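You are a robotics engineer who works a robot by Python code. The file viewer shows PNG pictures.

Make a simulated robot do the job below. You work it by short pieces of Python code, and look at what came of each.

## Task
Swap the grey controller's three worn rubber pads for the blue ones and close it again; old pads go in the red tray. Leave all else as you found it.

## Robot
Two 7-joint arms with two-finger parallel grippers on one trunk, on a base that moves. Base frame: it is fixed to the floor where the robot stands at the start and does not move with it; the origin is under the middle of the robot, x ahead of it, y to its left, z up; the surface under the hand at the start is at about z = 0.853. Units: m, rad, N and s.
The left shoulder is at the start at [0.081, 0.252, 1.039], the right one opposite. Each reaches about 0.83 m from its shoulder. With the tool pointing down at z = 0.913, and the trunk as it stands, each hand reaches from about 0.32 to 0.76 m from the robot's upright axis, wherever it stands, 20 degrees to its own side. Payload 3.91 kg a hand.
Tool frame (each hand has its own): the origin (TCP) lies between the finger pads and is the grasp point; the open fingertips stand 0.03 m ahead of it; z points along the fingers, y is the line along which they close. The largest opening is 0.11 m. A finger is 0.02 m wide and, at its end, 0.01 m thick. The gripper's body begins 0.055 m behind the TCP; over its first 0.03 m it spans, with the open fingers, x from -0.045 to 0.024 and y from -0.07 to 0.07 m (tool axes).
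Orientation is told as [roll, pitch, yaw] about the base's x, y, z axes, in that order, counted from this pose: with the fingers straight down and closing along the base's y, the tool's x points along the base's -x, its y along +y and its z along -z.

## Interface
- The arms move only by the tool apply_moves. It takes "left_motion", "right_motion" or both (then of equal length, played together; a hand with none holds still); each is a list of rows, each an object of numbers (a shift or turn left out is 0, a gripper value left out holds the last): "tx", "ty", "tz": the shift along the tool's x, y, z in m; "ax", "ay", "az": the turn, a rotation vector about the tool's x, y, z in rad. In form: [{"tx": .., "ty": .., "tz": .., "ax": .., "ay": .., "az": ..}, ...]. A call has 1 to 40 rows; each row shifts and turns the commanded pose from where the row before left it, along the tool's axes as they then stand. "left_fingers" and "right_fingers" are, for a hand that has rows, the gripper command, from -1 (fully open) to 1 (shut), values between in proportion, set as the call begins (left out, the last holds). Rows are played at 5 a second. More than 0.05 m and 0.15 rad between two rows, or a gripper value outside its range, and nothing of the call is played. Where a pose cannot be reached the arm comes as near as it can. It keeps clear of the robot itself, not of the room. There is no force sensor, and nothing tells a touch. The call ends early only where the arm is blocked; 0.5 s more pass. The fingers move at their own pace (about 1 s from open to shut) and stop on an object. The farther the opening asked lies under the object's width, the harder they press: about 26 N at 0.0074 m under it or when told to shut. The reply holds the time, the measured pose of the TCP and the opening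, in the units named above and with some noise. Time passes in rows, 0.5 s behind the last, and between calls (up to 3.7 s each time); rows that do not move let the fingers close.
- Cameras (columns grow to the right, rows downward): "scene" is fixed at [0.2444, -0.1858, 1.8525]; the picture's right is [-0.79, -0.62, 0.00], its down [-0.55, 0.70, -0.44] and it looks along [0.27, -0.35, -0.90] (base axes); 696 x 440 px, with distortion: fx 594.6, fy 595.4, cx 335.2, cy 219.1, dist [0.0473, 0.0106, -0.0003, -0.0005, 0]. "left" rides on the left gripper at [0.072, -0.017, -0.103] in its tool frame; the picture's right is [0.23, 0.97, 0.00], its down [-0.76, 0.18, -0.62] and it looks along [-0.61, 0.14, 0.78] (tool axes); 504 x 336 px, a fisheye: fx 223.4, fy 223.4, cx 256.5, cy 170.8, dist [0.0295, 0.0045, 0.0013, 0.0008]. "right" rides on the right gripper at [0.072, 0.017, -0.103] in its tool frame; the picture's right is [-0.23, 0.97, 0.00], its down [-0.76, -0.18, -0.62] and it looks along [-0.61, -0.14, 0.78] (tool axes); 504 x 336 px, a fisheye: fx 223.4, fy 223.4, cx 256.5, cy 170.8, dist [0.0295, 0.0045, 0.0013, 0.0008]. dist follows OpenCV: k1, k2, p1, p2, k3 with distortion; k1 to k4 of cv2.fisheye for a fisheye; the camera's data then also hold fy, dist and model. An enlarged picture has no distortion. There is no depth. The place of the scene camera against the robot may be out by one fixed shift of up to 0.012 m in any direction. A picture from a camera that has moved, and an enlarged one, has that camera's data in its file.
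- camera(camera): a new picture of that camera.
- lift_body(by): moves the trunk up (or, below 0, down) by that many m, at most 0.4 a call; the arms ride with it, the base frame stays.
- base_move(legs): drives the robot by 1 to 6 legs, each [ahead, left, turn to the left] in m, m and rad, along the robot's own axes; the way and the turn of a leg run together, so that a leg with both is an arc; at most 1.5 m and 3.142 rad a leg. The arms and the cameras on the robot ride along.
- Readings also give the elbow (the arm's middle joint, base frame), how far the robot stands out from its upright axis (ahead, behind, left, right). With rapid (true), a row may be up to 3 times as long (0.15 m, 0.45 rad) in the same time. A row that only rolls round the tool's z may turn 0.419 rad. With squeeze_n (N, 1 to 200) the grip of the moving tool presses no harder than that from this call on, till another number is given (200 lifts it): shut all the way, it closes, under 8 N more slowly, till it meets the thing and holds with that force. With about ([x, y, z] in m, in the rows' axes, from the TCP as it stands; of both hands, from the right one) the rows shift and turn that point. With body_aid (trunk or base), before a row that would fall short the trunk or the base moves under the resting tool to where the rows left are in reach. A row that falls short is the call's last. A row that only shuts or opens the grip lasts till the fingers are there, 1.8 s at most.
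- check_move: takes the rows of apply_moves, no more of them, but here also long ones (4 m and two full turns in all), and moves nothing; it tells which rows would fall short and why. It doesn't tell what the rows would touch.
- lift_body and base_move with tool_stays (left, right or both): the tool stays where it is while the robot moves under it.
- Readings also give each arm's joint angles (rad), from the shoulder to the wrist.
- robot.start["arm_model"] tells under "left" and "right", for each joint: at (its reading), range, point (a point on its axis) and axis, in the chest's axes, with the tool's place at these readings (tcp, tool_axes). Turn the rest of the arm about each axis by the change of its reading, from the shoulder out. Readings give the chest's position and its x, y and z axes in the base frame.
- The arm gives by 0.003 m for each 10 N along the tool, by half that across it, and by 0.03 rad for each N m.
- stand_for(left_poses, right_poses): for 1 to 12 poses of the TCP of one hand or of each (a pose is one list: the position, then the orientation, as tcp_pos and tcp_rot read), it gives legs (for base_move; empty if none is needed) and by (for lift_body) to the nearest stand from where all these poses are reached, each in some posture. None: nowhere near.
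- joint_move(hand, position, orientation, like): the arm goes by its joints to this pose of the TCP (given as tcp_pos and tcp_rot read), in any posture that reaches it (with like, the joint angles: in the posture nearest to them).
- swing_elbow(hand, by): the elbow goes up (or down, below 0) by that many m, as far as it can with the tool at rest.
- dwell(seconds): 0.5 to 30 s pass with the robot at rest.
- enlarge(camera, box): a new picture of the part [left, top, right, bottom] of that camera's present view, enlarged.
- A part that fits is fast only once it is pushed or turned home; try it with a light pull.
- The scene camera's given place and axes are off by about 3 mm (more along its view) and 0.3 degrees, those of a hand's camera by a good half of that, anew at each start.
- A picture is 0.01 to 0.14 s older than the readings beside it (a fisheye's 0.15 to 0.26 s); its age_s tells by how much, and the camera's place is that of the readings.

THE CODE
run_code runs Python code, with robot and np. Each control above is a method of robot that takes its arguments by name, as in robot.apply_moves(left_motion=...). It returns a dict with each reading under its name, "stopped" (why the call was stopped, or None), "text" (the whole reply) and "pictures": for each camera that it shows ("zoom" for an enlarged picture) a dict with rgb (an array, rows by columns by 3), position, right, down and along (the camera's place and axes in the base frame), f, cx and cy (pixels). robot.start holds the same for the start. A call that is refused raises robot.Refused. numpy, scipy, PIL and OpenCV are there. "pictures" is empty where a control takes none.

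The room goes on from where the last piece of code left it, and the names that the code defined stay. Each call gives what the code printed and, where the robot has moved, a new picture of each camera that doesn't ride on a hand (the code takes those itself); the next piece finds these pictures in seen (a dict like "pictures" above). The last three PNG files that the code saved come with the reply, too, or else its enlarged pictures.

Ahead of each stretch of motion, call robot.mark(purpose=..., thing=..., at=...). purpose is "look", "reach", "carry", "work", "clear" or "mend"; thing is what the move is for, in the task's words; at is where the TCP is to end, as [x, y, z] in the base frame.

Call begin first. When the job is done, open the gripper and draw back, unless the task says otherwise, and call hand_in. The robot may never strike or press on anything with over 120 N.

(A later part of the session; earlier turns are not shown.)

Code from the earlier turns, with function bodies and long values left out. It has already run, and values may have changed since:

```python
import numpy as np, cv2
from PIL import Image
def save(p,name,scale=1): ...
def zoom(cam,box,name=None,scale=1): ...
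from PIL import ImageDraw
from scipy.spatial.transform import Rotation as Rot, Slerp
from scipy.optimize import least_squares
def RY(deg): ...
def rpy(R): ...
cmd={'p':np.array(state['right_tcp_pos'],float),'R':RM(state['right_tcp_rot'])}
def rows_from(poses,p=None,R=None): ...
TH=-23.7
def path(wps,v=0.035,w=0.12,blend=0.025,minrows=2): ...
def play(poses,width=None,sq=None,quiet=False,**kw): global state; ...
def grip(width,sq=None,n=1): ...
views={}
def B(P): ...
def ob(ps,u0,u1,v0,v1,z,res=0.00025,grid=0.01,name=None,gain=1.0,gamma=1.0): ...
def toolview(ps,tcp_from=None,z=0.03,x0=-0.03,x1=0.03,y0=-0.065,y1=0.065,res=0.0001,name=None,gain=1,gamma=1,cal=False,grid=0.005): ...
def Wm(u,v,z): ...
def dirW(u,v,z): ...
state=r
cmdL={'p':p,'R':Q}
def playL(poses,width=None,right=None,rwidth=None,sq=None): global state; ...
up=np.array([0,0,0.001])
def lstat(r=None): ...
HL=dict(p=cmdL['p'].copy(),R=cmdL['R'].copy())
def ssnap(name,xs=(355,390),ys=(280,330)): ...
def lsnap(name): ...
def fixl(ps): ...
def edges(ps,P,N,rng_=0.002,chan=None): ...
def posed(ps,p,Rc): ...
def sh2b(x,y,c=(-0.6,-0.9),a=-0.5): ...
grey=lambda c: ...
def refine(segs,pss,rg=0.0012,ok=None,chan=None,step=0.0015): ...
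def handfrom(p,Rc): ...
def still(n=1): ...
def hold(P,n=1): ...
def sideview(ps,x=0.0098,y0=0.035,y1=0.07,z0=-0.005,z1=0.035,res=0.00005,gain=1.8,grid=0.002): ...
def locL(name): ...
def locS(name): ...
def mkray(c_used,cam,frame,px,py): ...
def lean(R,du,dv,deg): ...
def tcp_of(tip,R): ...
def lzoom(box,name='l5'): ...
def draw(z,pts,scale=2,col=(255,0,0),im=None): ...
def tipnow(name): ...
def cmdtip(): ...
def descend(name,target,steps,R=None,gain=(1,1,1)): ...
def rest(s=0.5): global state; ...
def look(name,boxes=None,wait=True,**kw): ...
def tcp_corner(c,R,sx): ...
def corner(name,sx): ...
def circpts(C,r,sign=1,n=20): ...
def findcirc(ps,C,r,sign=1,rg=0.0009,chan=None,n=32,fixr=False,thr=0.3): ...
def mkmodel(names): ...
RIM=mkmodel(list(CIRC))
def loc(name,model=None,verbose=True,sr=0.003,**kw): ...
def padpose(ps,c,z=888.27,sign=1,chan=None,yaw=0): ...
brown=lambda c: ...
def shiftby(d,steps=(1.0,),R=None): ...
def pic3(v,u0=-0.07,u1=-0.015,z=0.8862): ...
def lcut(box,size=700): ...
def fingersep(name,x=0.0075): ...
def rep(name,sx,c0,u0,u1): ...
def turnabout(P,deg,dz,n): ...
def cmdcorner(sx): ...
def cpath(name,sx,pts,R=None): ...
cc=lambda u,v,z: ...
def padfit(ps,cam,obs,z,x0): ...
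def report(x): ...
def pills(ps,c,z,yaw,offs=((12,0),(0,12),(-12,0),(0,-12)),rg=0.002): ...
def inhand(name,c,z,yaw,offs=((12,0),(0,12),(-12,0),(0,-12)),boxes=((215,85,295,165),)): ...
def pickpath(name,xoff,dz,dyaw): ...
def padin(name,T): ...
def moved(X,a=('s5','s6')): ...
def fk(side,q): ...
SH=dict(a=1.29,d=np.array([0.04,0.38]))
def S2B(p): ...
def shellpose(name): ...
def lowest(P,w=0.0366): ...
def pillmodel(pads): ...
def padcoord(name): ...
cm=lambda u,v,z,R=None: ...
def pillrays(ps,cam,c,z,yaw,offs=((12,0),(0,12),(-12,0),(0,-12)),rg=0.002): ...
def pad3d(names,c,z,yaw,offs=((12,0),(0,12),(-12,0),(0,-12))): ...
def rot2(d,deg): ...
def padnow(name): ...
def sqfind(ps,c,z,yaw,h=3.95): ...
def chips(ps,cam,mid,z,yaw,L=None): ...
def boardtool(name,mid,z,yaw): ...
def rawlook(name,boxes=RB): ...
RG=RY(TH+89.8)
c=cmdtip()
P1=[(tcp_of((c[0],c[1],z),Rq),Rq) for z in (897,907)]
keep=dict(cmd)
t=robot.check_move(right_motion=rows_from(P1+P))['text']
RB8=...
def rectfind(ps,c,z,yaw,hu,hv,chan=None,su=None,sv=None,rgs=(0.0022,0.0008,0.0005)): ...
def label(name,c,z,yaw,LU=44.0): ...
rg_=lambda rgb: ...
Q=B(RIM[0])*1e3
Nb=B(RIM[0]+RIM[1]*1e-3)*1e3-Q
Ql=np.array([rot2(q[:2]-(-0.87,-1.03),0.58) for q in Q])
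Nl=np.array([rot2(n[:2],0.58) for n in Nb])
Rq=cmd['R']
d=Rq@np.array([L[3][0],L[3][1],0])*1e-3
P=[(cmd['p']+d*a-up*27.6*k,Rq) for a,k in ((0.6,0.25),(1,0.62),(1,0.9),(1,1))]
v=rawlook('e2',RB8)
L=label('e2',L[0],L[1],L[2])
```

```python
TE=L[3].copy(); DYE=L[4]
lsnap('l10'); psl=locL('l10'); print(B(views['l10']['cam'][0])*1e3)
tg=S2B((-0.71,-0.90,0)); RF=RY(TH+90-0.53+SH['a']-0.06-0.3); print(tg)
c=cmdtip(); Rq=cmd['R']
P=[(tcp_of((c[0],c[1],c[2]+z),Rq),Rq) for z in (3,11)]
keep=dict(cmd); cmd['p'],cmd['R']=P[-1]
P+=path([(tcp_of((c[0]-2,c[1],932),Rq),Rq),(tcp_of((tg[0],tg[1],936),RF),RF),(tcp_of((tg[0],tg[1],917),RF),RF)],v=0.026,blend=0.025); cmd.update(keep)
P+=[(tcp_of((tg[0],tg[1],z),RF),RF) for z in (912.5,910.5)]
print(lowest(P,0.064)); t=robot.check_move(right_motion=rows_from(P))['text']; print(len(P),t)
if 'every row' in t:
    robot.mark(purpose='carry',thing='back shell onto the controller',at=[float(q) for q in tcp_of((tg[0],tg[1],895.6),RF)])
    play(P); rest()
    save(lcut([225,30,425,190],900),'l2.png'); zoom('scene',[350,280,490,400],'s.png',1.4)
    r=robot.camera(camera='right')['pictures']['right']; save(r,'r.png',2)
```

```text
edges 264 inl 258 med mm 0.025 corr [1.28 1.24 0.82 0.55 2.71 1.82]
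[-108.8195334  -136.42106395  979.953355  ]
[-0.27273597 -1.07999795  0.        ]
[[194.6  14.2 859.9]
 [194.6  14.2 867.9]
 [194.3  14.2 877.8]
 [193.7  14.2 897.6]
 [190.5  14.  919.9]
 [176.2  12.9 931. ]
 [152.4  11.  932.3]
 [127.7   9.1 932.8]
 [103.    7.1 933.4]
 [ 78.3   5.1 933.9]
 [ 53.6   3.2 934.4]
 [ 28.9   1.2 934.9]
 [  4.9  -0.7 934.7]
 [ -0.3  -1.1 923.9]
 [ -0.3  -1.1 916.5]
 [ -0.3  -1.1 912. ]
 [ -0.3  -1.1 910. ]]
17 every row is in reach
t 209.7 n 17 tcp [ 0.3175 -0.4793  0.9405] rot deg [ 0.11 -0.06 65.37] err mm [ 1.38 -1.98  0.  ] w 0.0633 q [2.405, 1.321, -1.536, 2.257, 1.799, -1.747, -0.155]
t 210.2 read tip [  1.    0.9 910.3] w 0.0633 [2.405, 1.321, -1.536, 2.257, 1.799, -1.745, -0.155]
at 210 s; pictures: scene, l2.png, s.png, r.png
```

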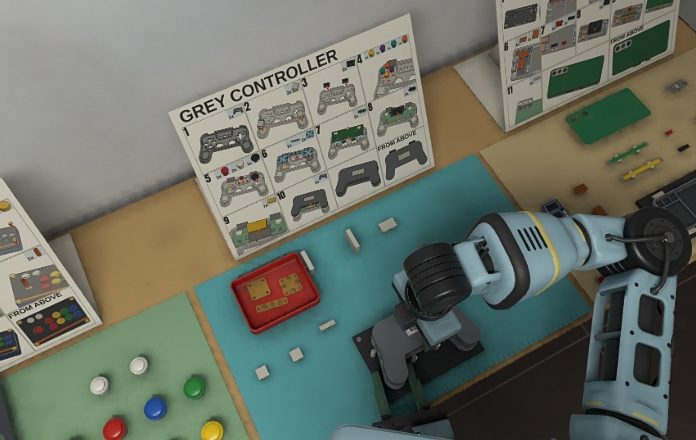

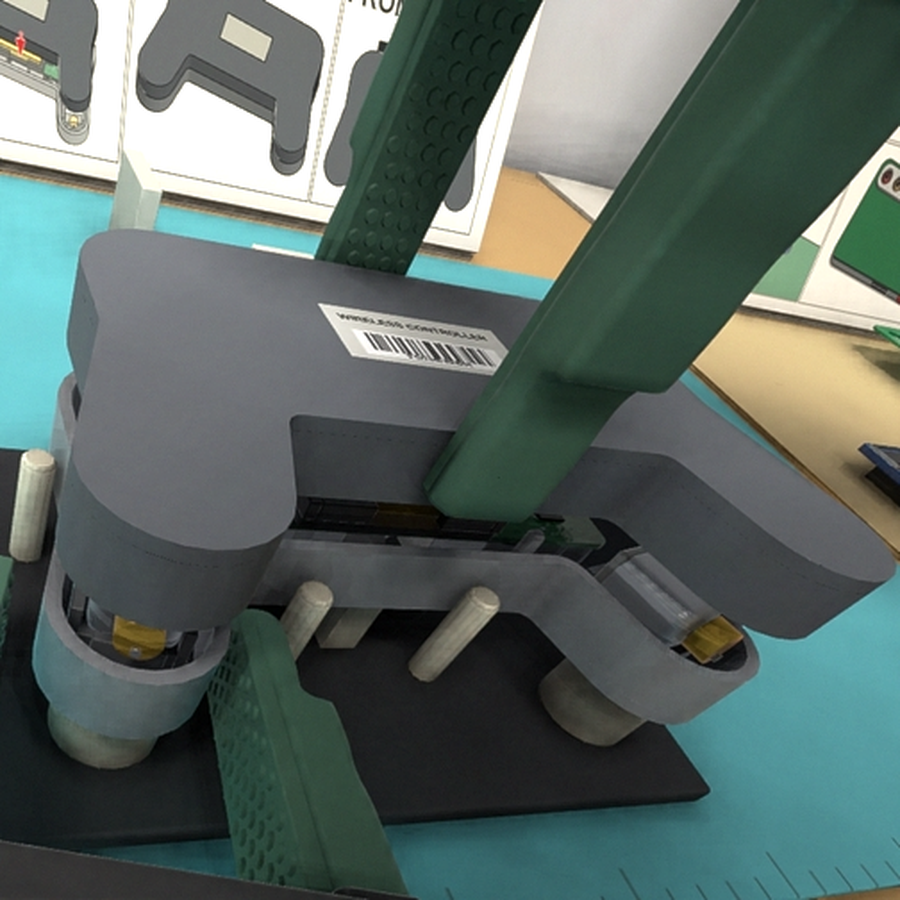

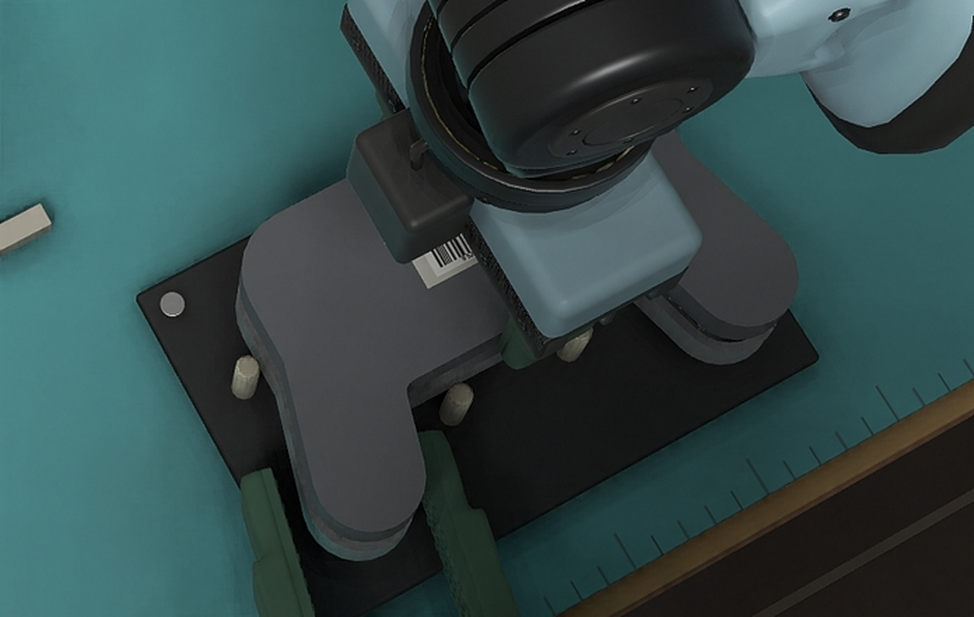

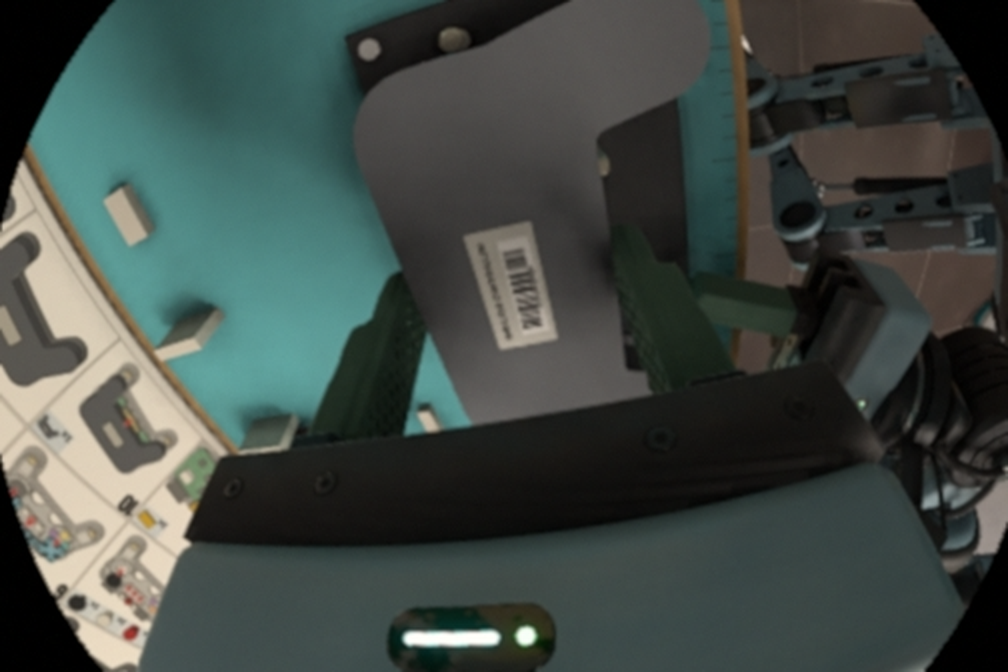

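```python
Ql=np.array([rot2(q[:2]-(-0.71,-0.90),0.53) for q in Q]); Nl=np.array([rot2(n[:2],0.53) for n in Nb])
def inside(p):
    u,v=abs(p[0]),p[1]; d=np.hypot(max(u-52,0),max(v-12,0))
    a=np.array([55.,-13]); b=np.array([64.8,-50]); t=np.clip((np.array([u,v])-a)@(b-a)/((b-a)@(b-a)),0,1)
    return (d<20 and v>-32) or np.linalg.norm(np.array([u,v])-(a+t*(b-a)))<17
mo=np.array([not inside(q+4*n) for q,n in zip(Ql,Nl)]); OUT=(Ql[mo],Nl[mo]); print(mo.sum(),np.unique(RIM[2][mo]))
def backfit(x0,name,show=True):
    sc=ssnap('s_'+name,xs=(355,390),ys=(275,325)); pS,RS_=views['s15']['cam']; psS=posed(sc['zs'],pS,RS_)
    zl=[zoom('left',[x,y,x+84,y+56]) for x in (225,290,350) for y in (60,100,140)]
    cl=fixl(zl)[0]; c10=fixl(views['l10']['zs'])[0]; pL,RL_=views['l10']['cam']; psL=posed(zl,pL,RL_)
    x=np.array(x0,float)
    for rg in (0.003,0.0015,0.0007):
        obs=[]
        for ps_,cam in ((psS,pS),(psL,pL)):
            q=np.array([rot2(p,x[3]) for p in OUT[0]])+x[:2]; n=np.array([rot2(p,x[3]) for p in OUT[1]]); zz=x[2]+OUT[0]@x[4:6]
            Pw=np.array([Wm(a,b,z) for (a,b),z in zip(q,zz)]); Nw=np.array([dirW(a,b,0.) for a,b in n])
            off,st,ins=edges(ps_,Pw,Nw,rg,lambda rgb:rgb[...,0]+0.5*(rgb[...,0]-rgb[...,1]))
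            m=(st>0.25)&(abs(ins[:,0]-ins[:,1])<0.12*ins[:,0])&(ins[:,2]>=ins[:,1])
            for i in np.where(m)[0]: obs.append((i,B(cam)*1e3,B(Pw[i]+off[i]*Nw[i])*1e3,cam is pS))
        I=np.array([o[0] for o in obs]); C=np.array([o[1] for o in obs]); X=np.array([o[2] for o in obs]); isS=np.array([o[3] for o in obs])
        def f(x):
            a=np.radians(x[3]); Rz=np.array([[np.cos(a),np.sin(a)],[-np.sin(a),np.cos(a)]]); q=OUT[0][I]@Rz+x[:2]; n=OUT[1][I]@Rz; zz=x[2]+OUT[0][I]@x[4:6]
            d=X-C; Y=C[:,:2]+d[:,:2]*((zz-C[:,2])/d[:,2])[:,None]
            return np.r_[((Y-q)*n).sum(1)/(rg*1e3/8),x[4:6]/0.003]
        s=least_squares(f,x,loss='cauchy'); x=s.x
    e=s.fun[:-2]*rg*1e3/8; print('inliers scene',int((abs(e[isS])<0.2).sum()),'/',isS.sum(),'left',int((abs(e[~isS])<0.2).sum()),'/',(~isS).sum(),'centre',np.round(x[:3],2),'yaw',round(x[3],2),'slopes',np.round(x[4:],4),'| off',np.round(x[:2]-(-0.71,-0.90),2),round(x[3]+0.53,2))
    if show:
        ims=[]
        for ps_ in (psS,psL):
            a=ob(ps_,-0.09,0.09,-0.075,0.04,x[2]*1e-3,res=0.0002,gain=1.7,grid=0); im=Image.fromarray(a); d=ImageDraw.Draw(im)
            for p in OUT[0][::2]:
                q=rot2(p,x[3])+x[:2]; d.point(((q[0]+90)/0.2,(40-q[1])/0.2),fill=(255,255,0))
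            ims.append(np.array(im))
        save(np.vstack(ims),'o.png')
    return x
xb=backfit([0,0,921.5,-0.5,0,0],'e3')
```

```text
168 [ 0  2  4  6  8 10 12 14]
inliers scene 85 / 88 left 84 / 95 centre [ -0.94  -0.25 919.65] yaw -0.33 slopes [ 0.0013 -0.0037] | off [-0.23  0.65] 0.2
at 210 s; pictures: o.png
```

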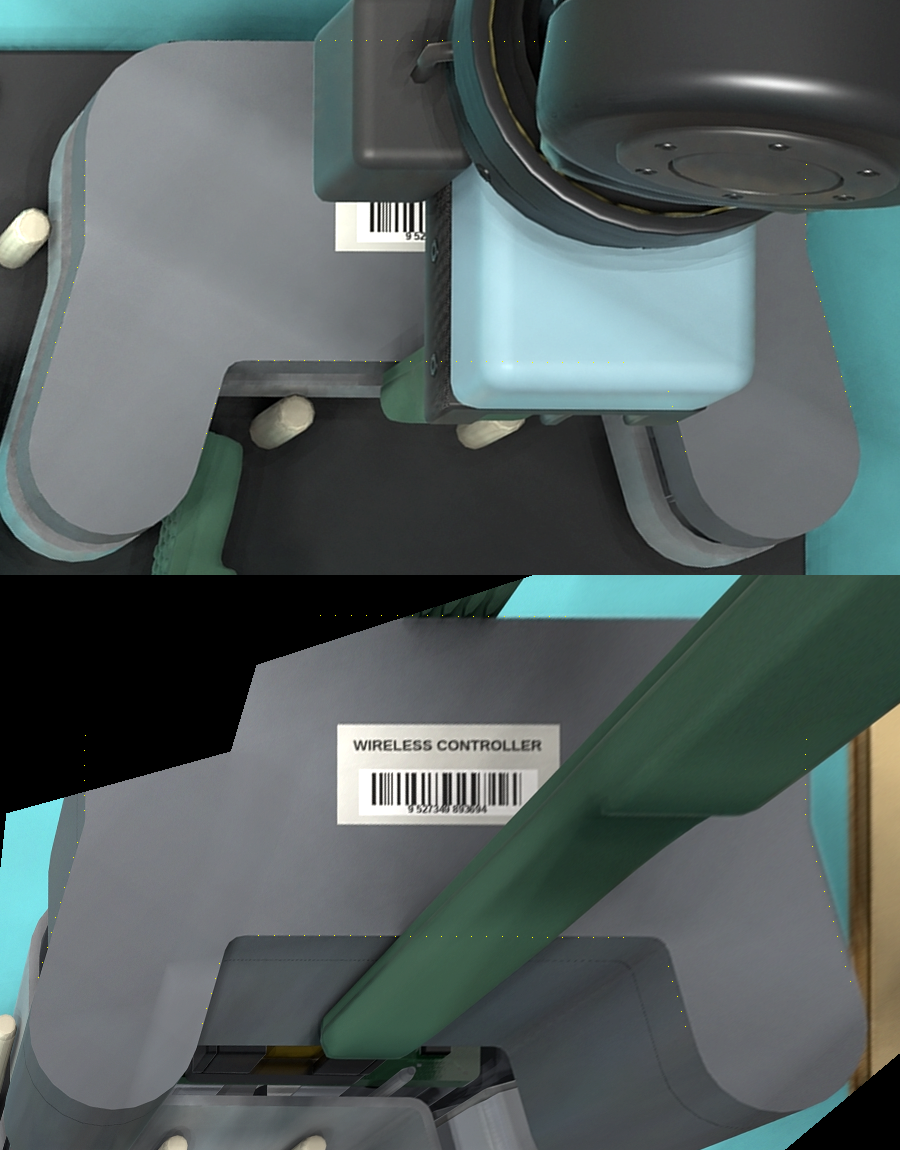

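```python
c=cmdtip(); RF2=Rot.from_euler('z',-0.15,degrees=True).as_matrix()@RF
P=[(tcp_of((c[0]+0.25,c[1]-0.3,z),RF2),RF2) for z in (908,905,902.5,900.5,898.8)]
robot.mark(purpose='carry',thing='back shell onto the snap pins',at=[float(q) for q in P[-1][0]])
play(P); rest()
xb=backfit([-0.7,-0.9,908.6,-0.5,0,0],'e4',show=False)
save(lcut([225,30,425,190],900),'l2.png'); save(lcut([290,100,400,170],900),'l3.png')
v=rawlook('e4',RB8); tp=tipnow('e4'); L=label('e4',tp[:2],tp[2]+11.6,-0.5)
```

```text
t 211.6 n 5 tcp [ 0.3162 -0.477   0.9288] rot deg [ 0.11 -0.06 65.49] err mm [0.45 0.42 0.  ] w 0.0633 q [2.382, 1.328, -1.543, 2.271, 1.775, -1.724, -0.154]
t 212.1 read tip [ -0.5  -1.2 898.8] w 0.0633 [2.382, 1.328, -1.543, 2.271, 1.775, -1.724, -0.154]
inliers scene 89 / 89 left 91 / 104 centre [ -0.87  -1.49 908.97] yaw -0.42 slopes [ 0.0019 -0.0079] | off [-0.16 -0.59] 0.11
label [0.52 0.23] z 909.58 yaw -0.66 size 44.0 20.09 | tool [-0.23 -0.07 18.82] rel yaw 0.08 tip [  0.79   0.14 898.41] cmd [ -0.02  -1.38 898.8 ]
at 212 s; pictures: scene, l2.png, l3.png
```

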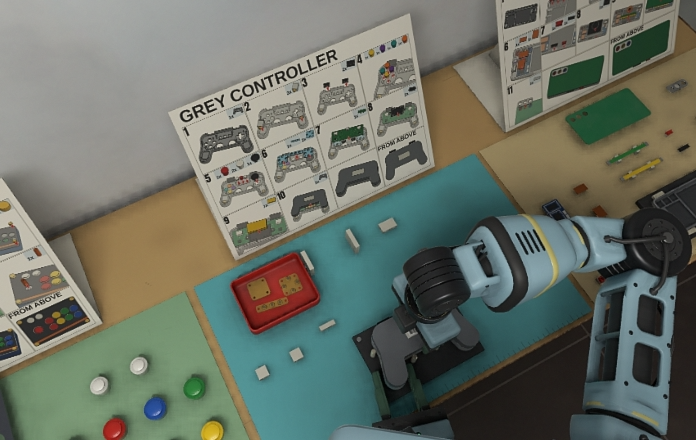

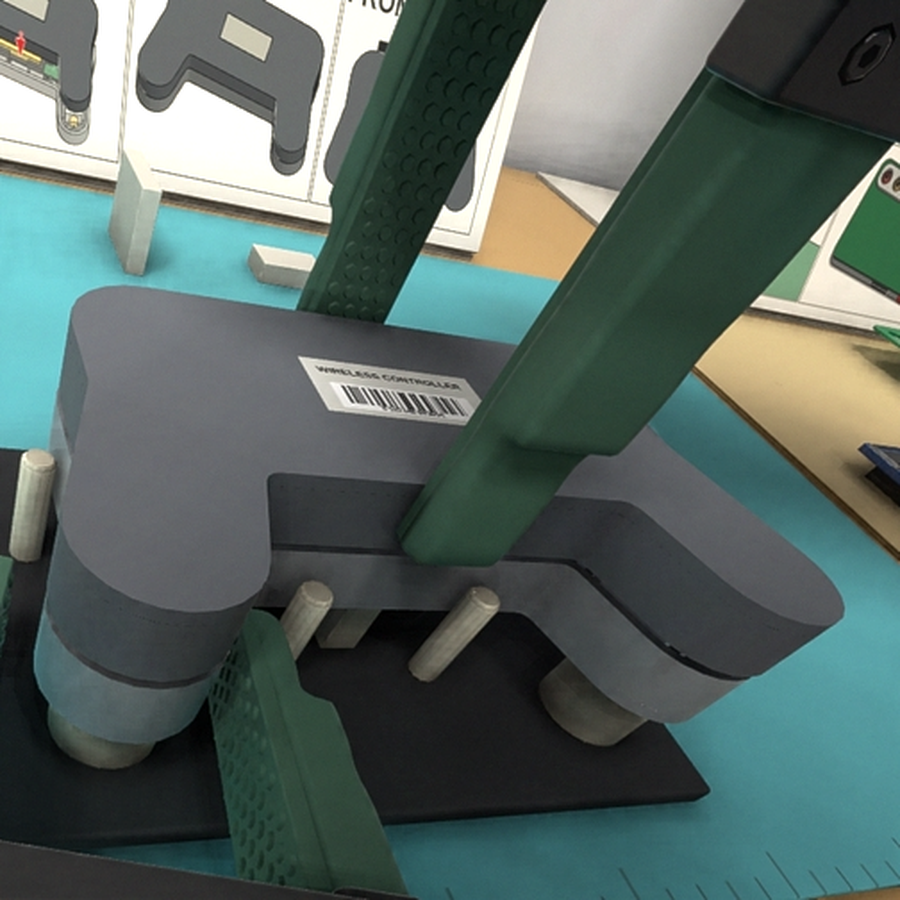

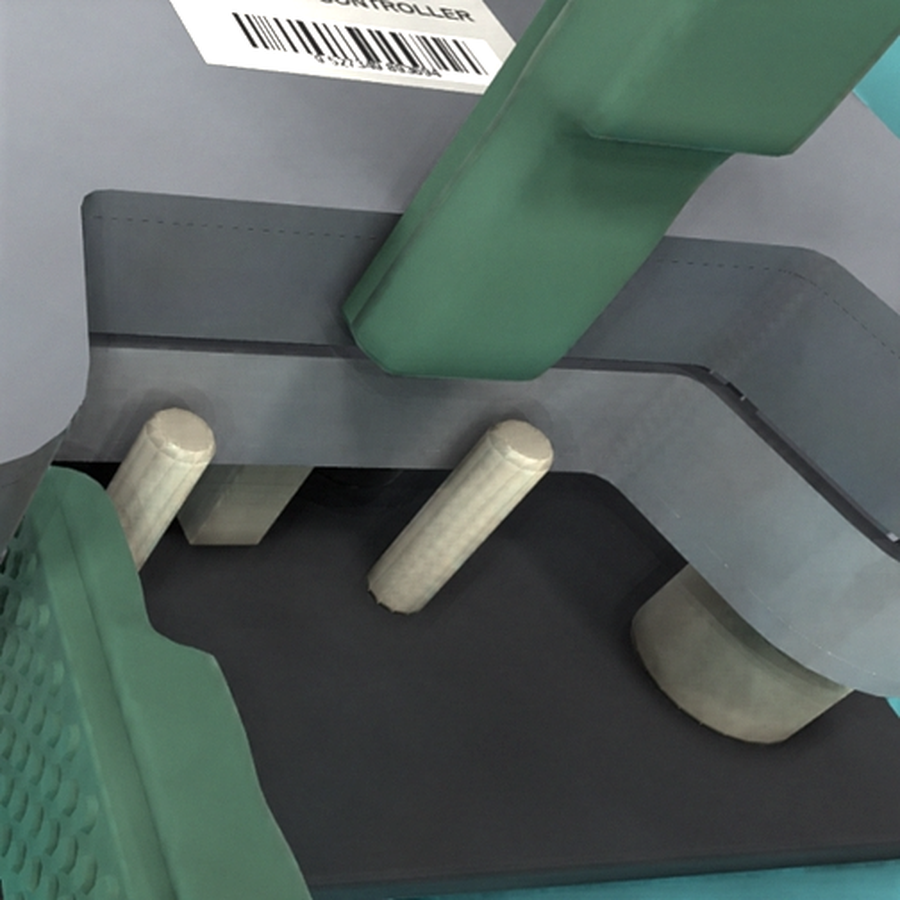

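```python
c=cmdtip()
P=[(tcp_of((c[0]+0.1,c[1]+0.4,z),RF2),RF2) for z in (897.5,895.8,893.5,891,888.8,887.2,887.2)]
robot.mark(purpose='work',thing='back shell (press it home)',at=[float(q) for q in tcp_of((c[0],c[1],897),RF2)])
play(P)
xb=backfit([-0.7,-0.9,907.3,-0.5,0,0],'e5',show=False)
save(lcut([225,30,425,190],900),'l2.png'); save(lcut([290,100,400,170],900),'l3.png')
v=rawlook('e5',RB8); tp=tipnow('e5'); L=label('e5',tp[:2],tp[2]+11.6,-0.5)
```

```text
t 213.6 n 7 tcp [ 0.3162 -0.4774  0.9263] rot deg [-0.17 -0.06 65.66] err mm [0.13 0.28 9.1 ] w 0.0633 q [2.372, 1.332, -1.541, 2.272, 1.763, -1.717, -0.157]
inliers scene 85 / 86 left 63 / 109 centre [ -0.98  -0.71 907.14] yaw -0.31 slopes [-0.0061 -0.0056] | off [-0.27  0.19] 0.22
label [-0.57  0.73] z 910.33 yaw -0.65 size 44.0 20.03 | tool [-0.01 -0.03 18.37] rel yaw 0.07 tip [ -0.58   0.75 898.7 ] cmd [  0.08  -0.98 887.2 ]
at 214 s; pictures: scene, l2.png, l3.png
```

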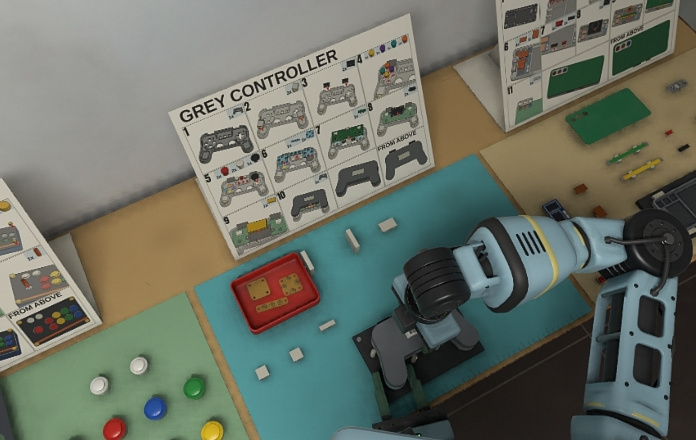

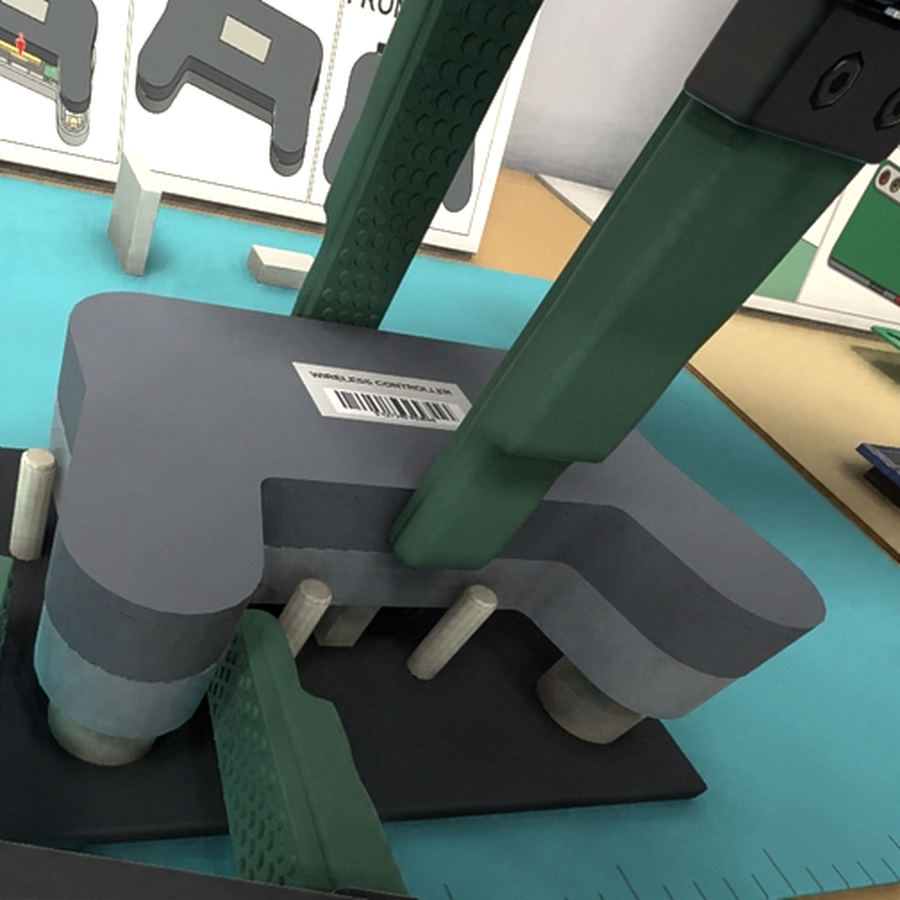

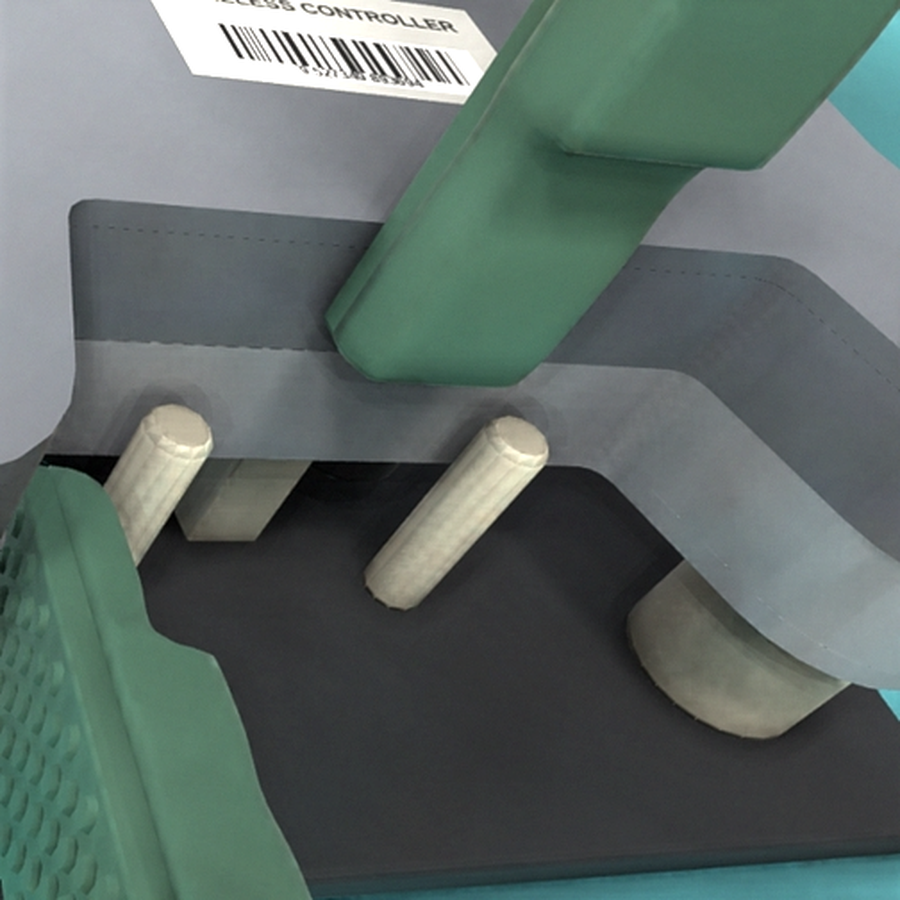

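```python
c=cmdtip()
robot.mark(purpose='work',thing='back shell (light pull to check the snap)',at=[float(q) for q in tcp_of((c[0],c[1],900.6),RF2)])
PR=[(tcp_of((c[0],c[1],z),RF2),RF2) for z in (888.5,891,894,896.5,897.5,899.2,900.8)]
PL=[(HL['p'],HL['R'])]*len(PR)
playL(PL,width=0.0,right=PR); rest()
save(lcut([225,30,425,190],900),'l2.png'); save(lcut([290,100,400,170],900),'l3.png'); zoom('scene',[350,280,490,400],'s.png',1.4); lstat()
```

```text
t 215.3 L tip [-63.8 -35.8 876.7] cmd tip [-64.8 -36.3 874.8] rot err [-0.23  0.32 -0.32] w 0.0335 [1.831, -0.253, -1.738, 1.923, -0.045, -1.489, -1.62] elbow [-0.429 -0.213  0.933]
t 215.8 read tip [ -1.    0.1 900. ] w 0.0633 [2.372, 1.33, -1.532, 2.272, 1.766, -1.726, -0.148]
L tip [-63.7 -35.8 876.7] rot err [-0.46  0.43 -0.32] w 0.0335
at 216 s; pictures: scene, l2.png, l3.png, s.png
```

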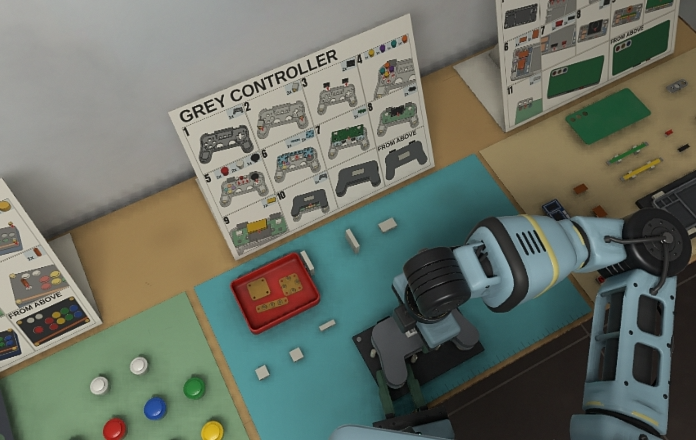

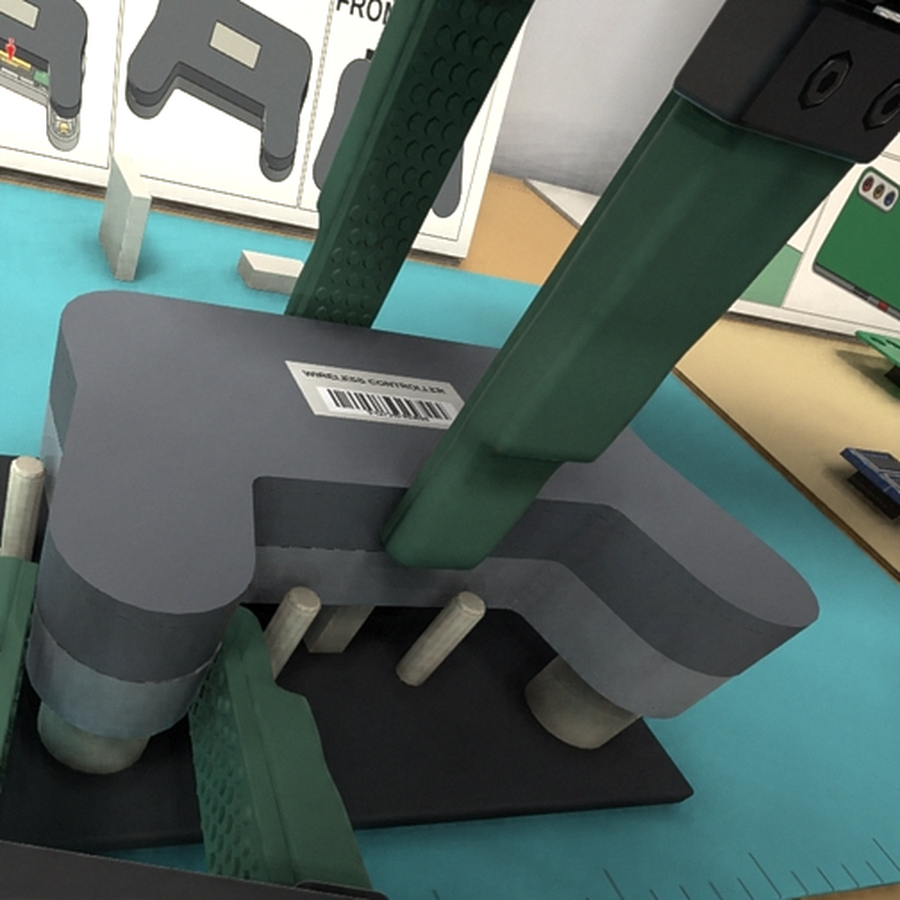

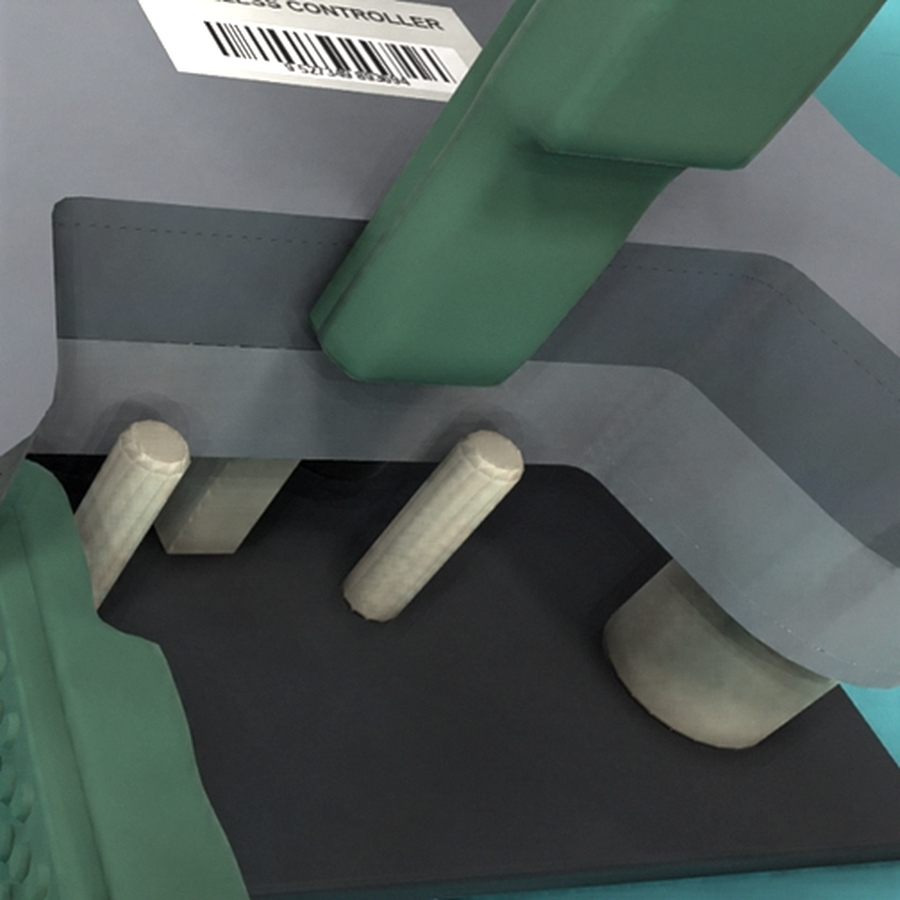

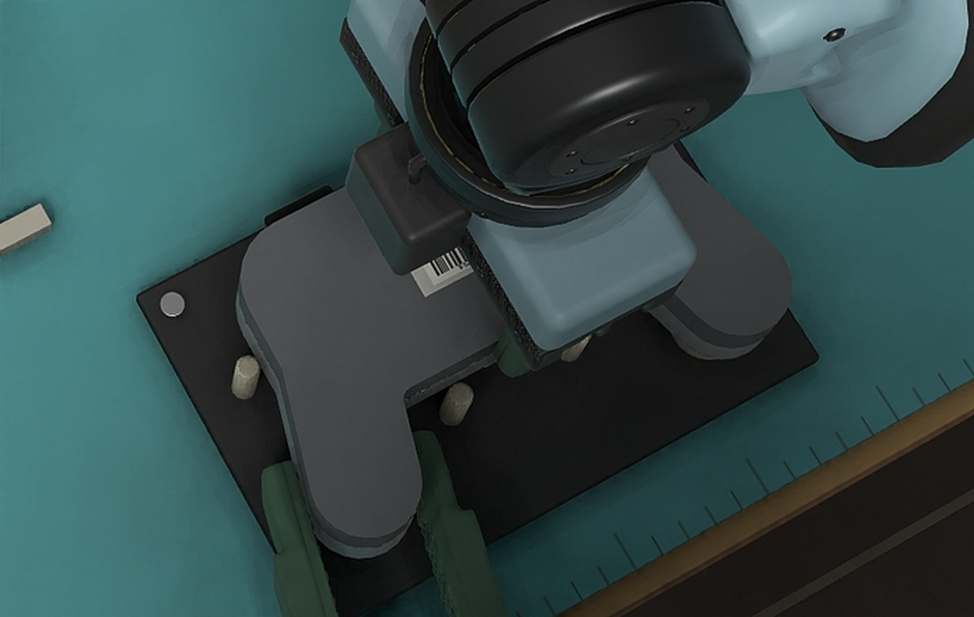

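```python
c=cmdtip(); RLn=HL['R']
Rw=[(tcp_of((c[0],c[1],z),RF2),RF2) for z in (899,897.2,896.5)]
# plan the withdrawal from there
keep=dict(cmd); cmd['p'],cmd['R']=Rw[-1]
R1=[(tcp_of((c[0],c[1],z),RF2),RF2) for z in (900,909,922)]
cmd['p'],cmd['R']=R1[-1]
R2=path([(tcp_of((c[0]+8,c[1],965),RF2),RF2),(tcp_of((130,10,1010),RF2),RF2)],v=0.035,blend=0.03); cmd.update(keep)
back=-RLn[:,2]*np.array([1,1,0]); back/=np.linalg.norm(back)
L1=[(HL['p']+up*z+back*b*1e-3,RLn) for z,b in ((5,2),(20,7),(42,12))]
keepL=dict(cmdL); cmdL['p'],cmdL['R']=L1[-1]
endL=HL['p']+up*115+back*0.015+dirW(-0.075,0,0.)
n=len(R2); ks=np.interp(np.arange(1,n+1)/n,[0,0.15,0.8,1],[0,0.14,0.9,1]); mid=HL['p']+up*95+back*0.015
L2=[((1-k)**2*L1[-1][0]+2*k*(1-k)*mid+k*k*endL,RLn) for k in ks]; cmdL.update(keepL)
Lw=[(HL['p'],RLn)]*3
t=robot.check_move(right_motion=rows_from(Rw+R1+R2),left_motion=rows_from(Lw+L1+L2,cmdL['p'],cmdL['R']))['text']; print(n,t)
print(np.round([B(p+Q_[:,2]*0.03)*1e3 for p,Q_ in L1+L2],1))
if 'every row' in t and 'short' not in t:
    robot.mark(purpose='carry',thing='closed controller back down in its jig',at=[float(q) for q in Rw[-1][0]])
    play(Rw)
    robot.mark(purpose='clear',thing='closed controller',at=[float(q) for q in R2[-1][0]])
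    playL([(HL['p'],RLn)],width=0.044,right=[Rw[-1]],rwidth=0.078)
    print(state['right_grip_width'])
    if state['right_grip_width']>0.072 and state['left_grip_width']>0.041:
        playL(L1,right=R1); playL(L2,width=0.11,right=R2,rwidth=0.11); rest()
    zoom('scene',[350,280,490,400],'s.png',1.4)
    save(robot.camera(camera='scene')['pictures']['scene'],'scene.png',1.6)
```

```text
7 left hand would fall short: row 8, 9, 10 (row 8: the arm would meet the robot's body; short by 0.004 m and 0.0 rad; the last pose is in reach with the trunk moved by 0.05 m; with body_aid the robot looks for a place from which the rows are in reach)
right hand would fall short: row 11, 12, 13 (row 11: joint 1, 6 at its end (1 is at the shoulder); short by 0.006 m and 0.0 rad; another posture of the arm reaches the last pose; with body_aid the robot looks for a place from which the rows are in reach)
[[ -65.4  -38.3  879.8]
 [ -66.7  -43.1  894.8]
 [ -68.   -47.9  916.8]
 [ -69.6  -48.6  930.3]
 [ -75.1  -49.4  945.5]
 [ -84.9  -50.   959. ]
 [ -98.7  -50.4  970.7]
 [-116.8  -50.7  980.5]
 [-133.5  -50.8  986.8]
 [-143.8  -50.8  989.8]]
at 216 s; pictures: scene
```

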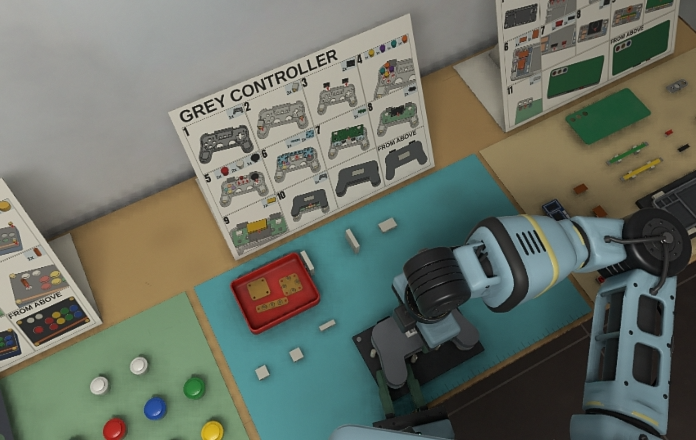

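```python
def plan(endLd,endR,leanR):
    keep=dict(cmd); cmd['p'],cmd['R']=R1[-1]; Re=lean(RF2,1,0,leanR) if leanR else RF2
    R2=path([(tcp_of((c[0]+6,c[1]+4,955),RF2),RF2),(tcp_of(endR,Re),Re)],v=0.035,blend=0.03); cmd.update(keep)
    L1=[(HL['p']+up*z+back*b*1e-3,RLn) for z,b in ((5,1),(20,3),(42,4))]
    e=HL['p']+dirW(endLd[0]*1e-3,endLd[1]*1e-3,0.)+up*endLd[2]; mid=HL['p']+up*66+dirW(-0.012,0.0,0.)
    n=len(R2); ks=np.interp(np.arange(1,n+1)/n,[0,0.15,0.8,1],[0,0.16,0.9,1])
    L2=[((1-k)**2*L1[-1][0]+2*k*(1-k)*mid+k*k*e,RLn) for k in ks]
    t=robot.check_move(right_motion=rows_from(Rw+R1+R2),left_motion=rows_from(Lw+L1+L2,cmdL['p'],cmdL['R']))['text']
    print(endLd,endR,leanR,n,t); return L1,L2,R2,t
o1=plan((-120,20,95),(120,60,985),12)
o2=plan((-120,35,85),(110,80,985),0)
```

```text
(-120, 20, 95) (120, 60, 985) 12 7 every row is in reach
(-120, 35, 85) (110, 80, 985) 0 7 every row is in reach
at 216 s; pictures: scene
```

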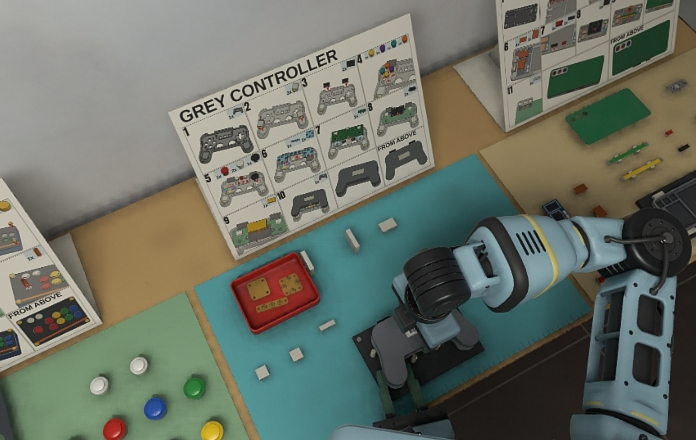

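```python
L1,L2,R2,t=o1
robot.mark(purpose='carry',thing='closed controller back down in its jig',at=[float(q) for q in Rw[-1][0]])
play(Rw)
robot.mark(purpose='clear',thing='closed controller',at=[float(q) for q in R2[-1][0]])
playL([(HL['p'],RLn)],width=0.044,right=[Rw[-1]],rwidth=0.078)
print(state['right_grip_width'])
if state['right_grip_width']>0.072 and state['left_grip_width']>0.041:
    save(lcut([225,30,425,190],900),'l2.png')
    playL(L1+L2,right=R1+R2); rest()
zoom('scene',[350,280,490,400],'s.png',1.4)
save(robot.camera(camera='scene')['pictures']['scene'],'scene.png',1.6)
```

```text
t 216.5 n 3 tcp [ 0.3167 -0.4771  0.926 ] rot deg [-0.34 -0.17 65.49] err mm [ 0.63  0.58 -0.5 ] w 0.0633 q [2.367, 1.332, -1.532, 2.272, 1.763, -1.719, -0.154]
t 217.2 L tip [-65.5 -36.1 875.2] cmd tip [-64.8 -36.3 874.8] rot err [-0.2   0.26 -0.11] w 0.0434 [1.829, -0.25, -1.744, 1.922, -0.047, -1.487, -1.62] elbow [-0.429 -0.213  0.935]
0.0783
t 219.6 L tip [-185.7  -15.9  969.6] cmd tip [-184.8  -16.3  969.8] rot err [-0.31  0.26 -0.11] w 0.0434 [1.981, 0.106, -1.477, 2.19, 0.213, -1.403, -1.787] elbow [-0.545 -0.235  0.984]
t 220.1 read tip [118.5  60.2 985.9] w 0.0783 [2.51, 1.571, -1.414, 1.904, 1.904, -1.894, -0.674]
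at 220 s; pictures: scene, l2.png, s.png, scene.png
```

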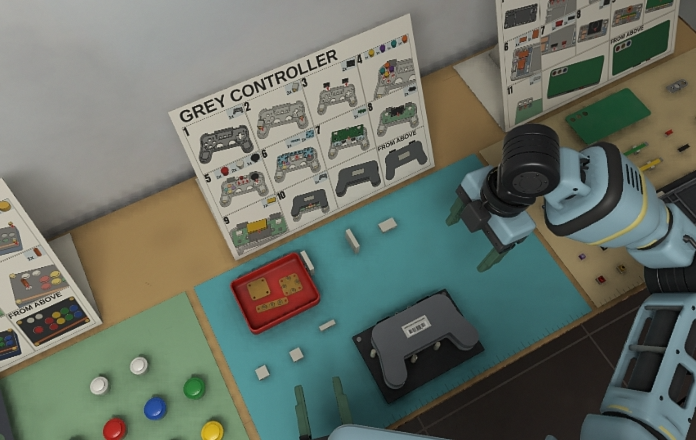

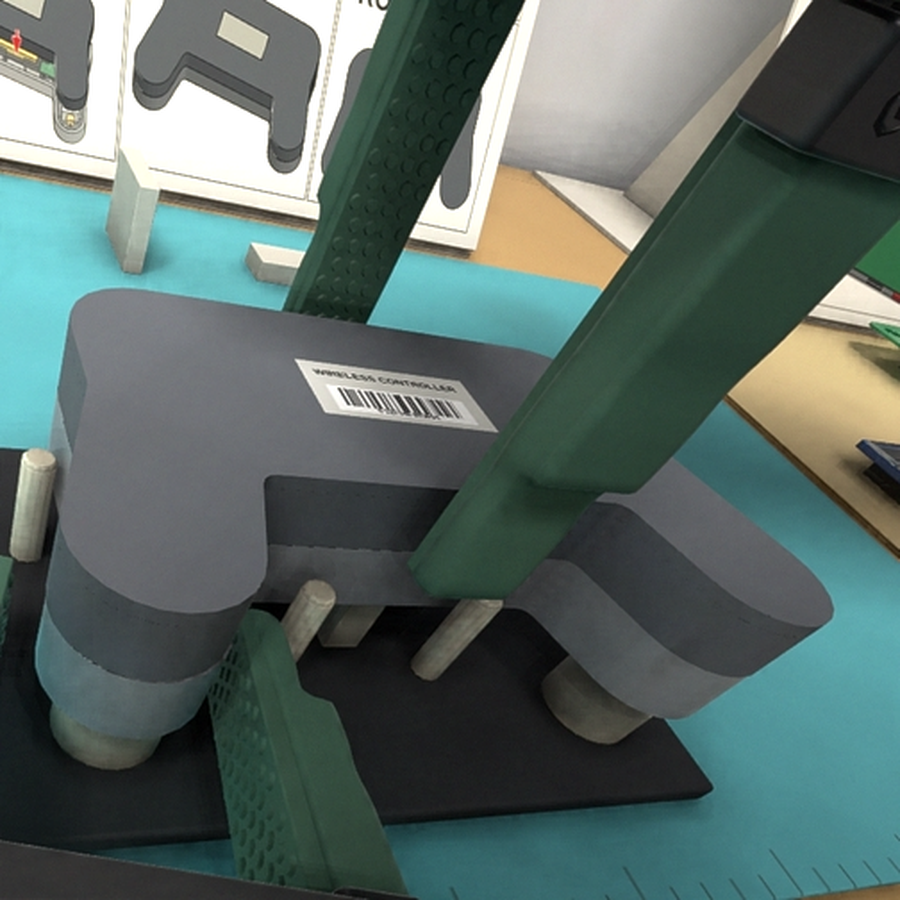

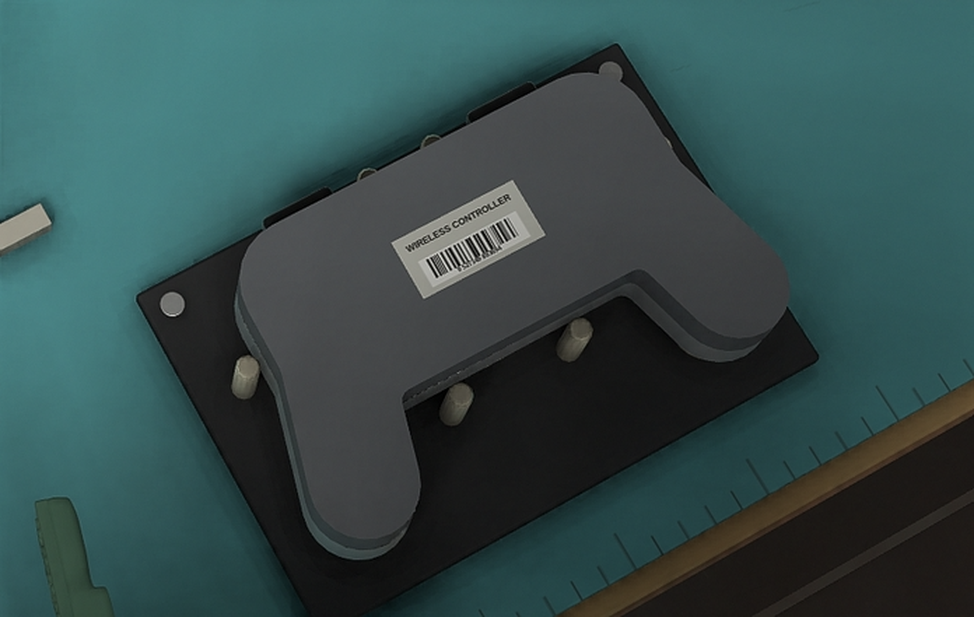

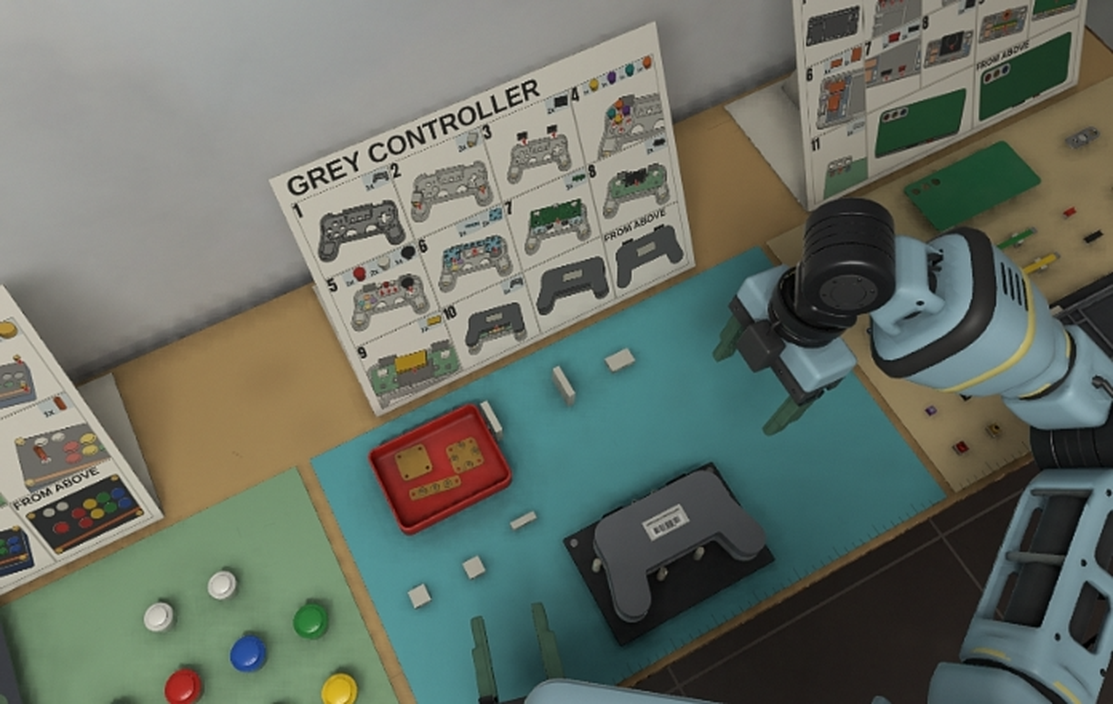

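```python
a=robot.start['pictures']['scene']['rgb'].astype(float); b=robot.camera(camera='scene')['pictures']['scene']['rgb'].astype(float)
d=np.clip(abs(cv2.GaussianBlur(a,(0,0),1)-cv2.GaussianBlur(b,(0,0),1)).max(-1)*4,0,255)
save(np.hstack([a,b]).astype(np.uint8),'ab.png'); save(np.dstack([d]*3).astype(np.uint8),'diff.png',1.5)
zoom('scene',[215,235,345,345],'s.png')
```

```text
at 220 s; pictures: ab.png, diff.png, s.png
```

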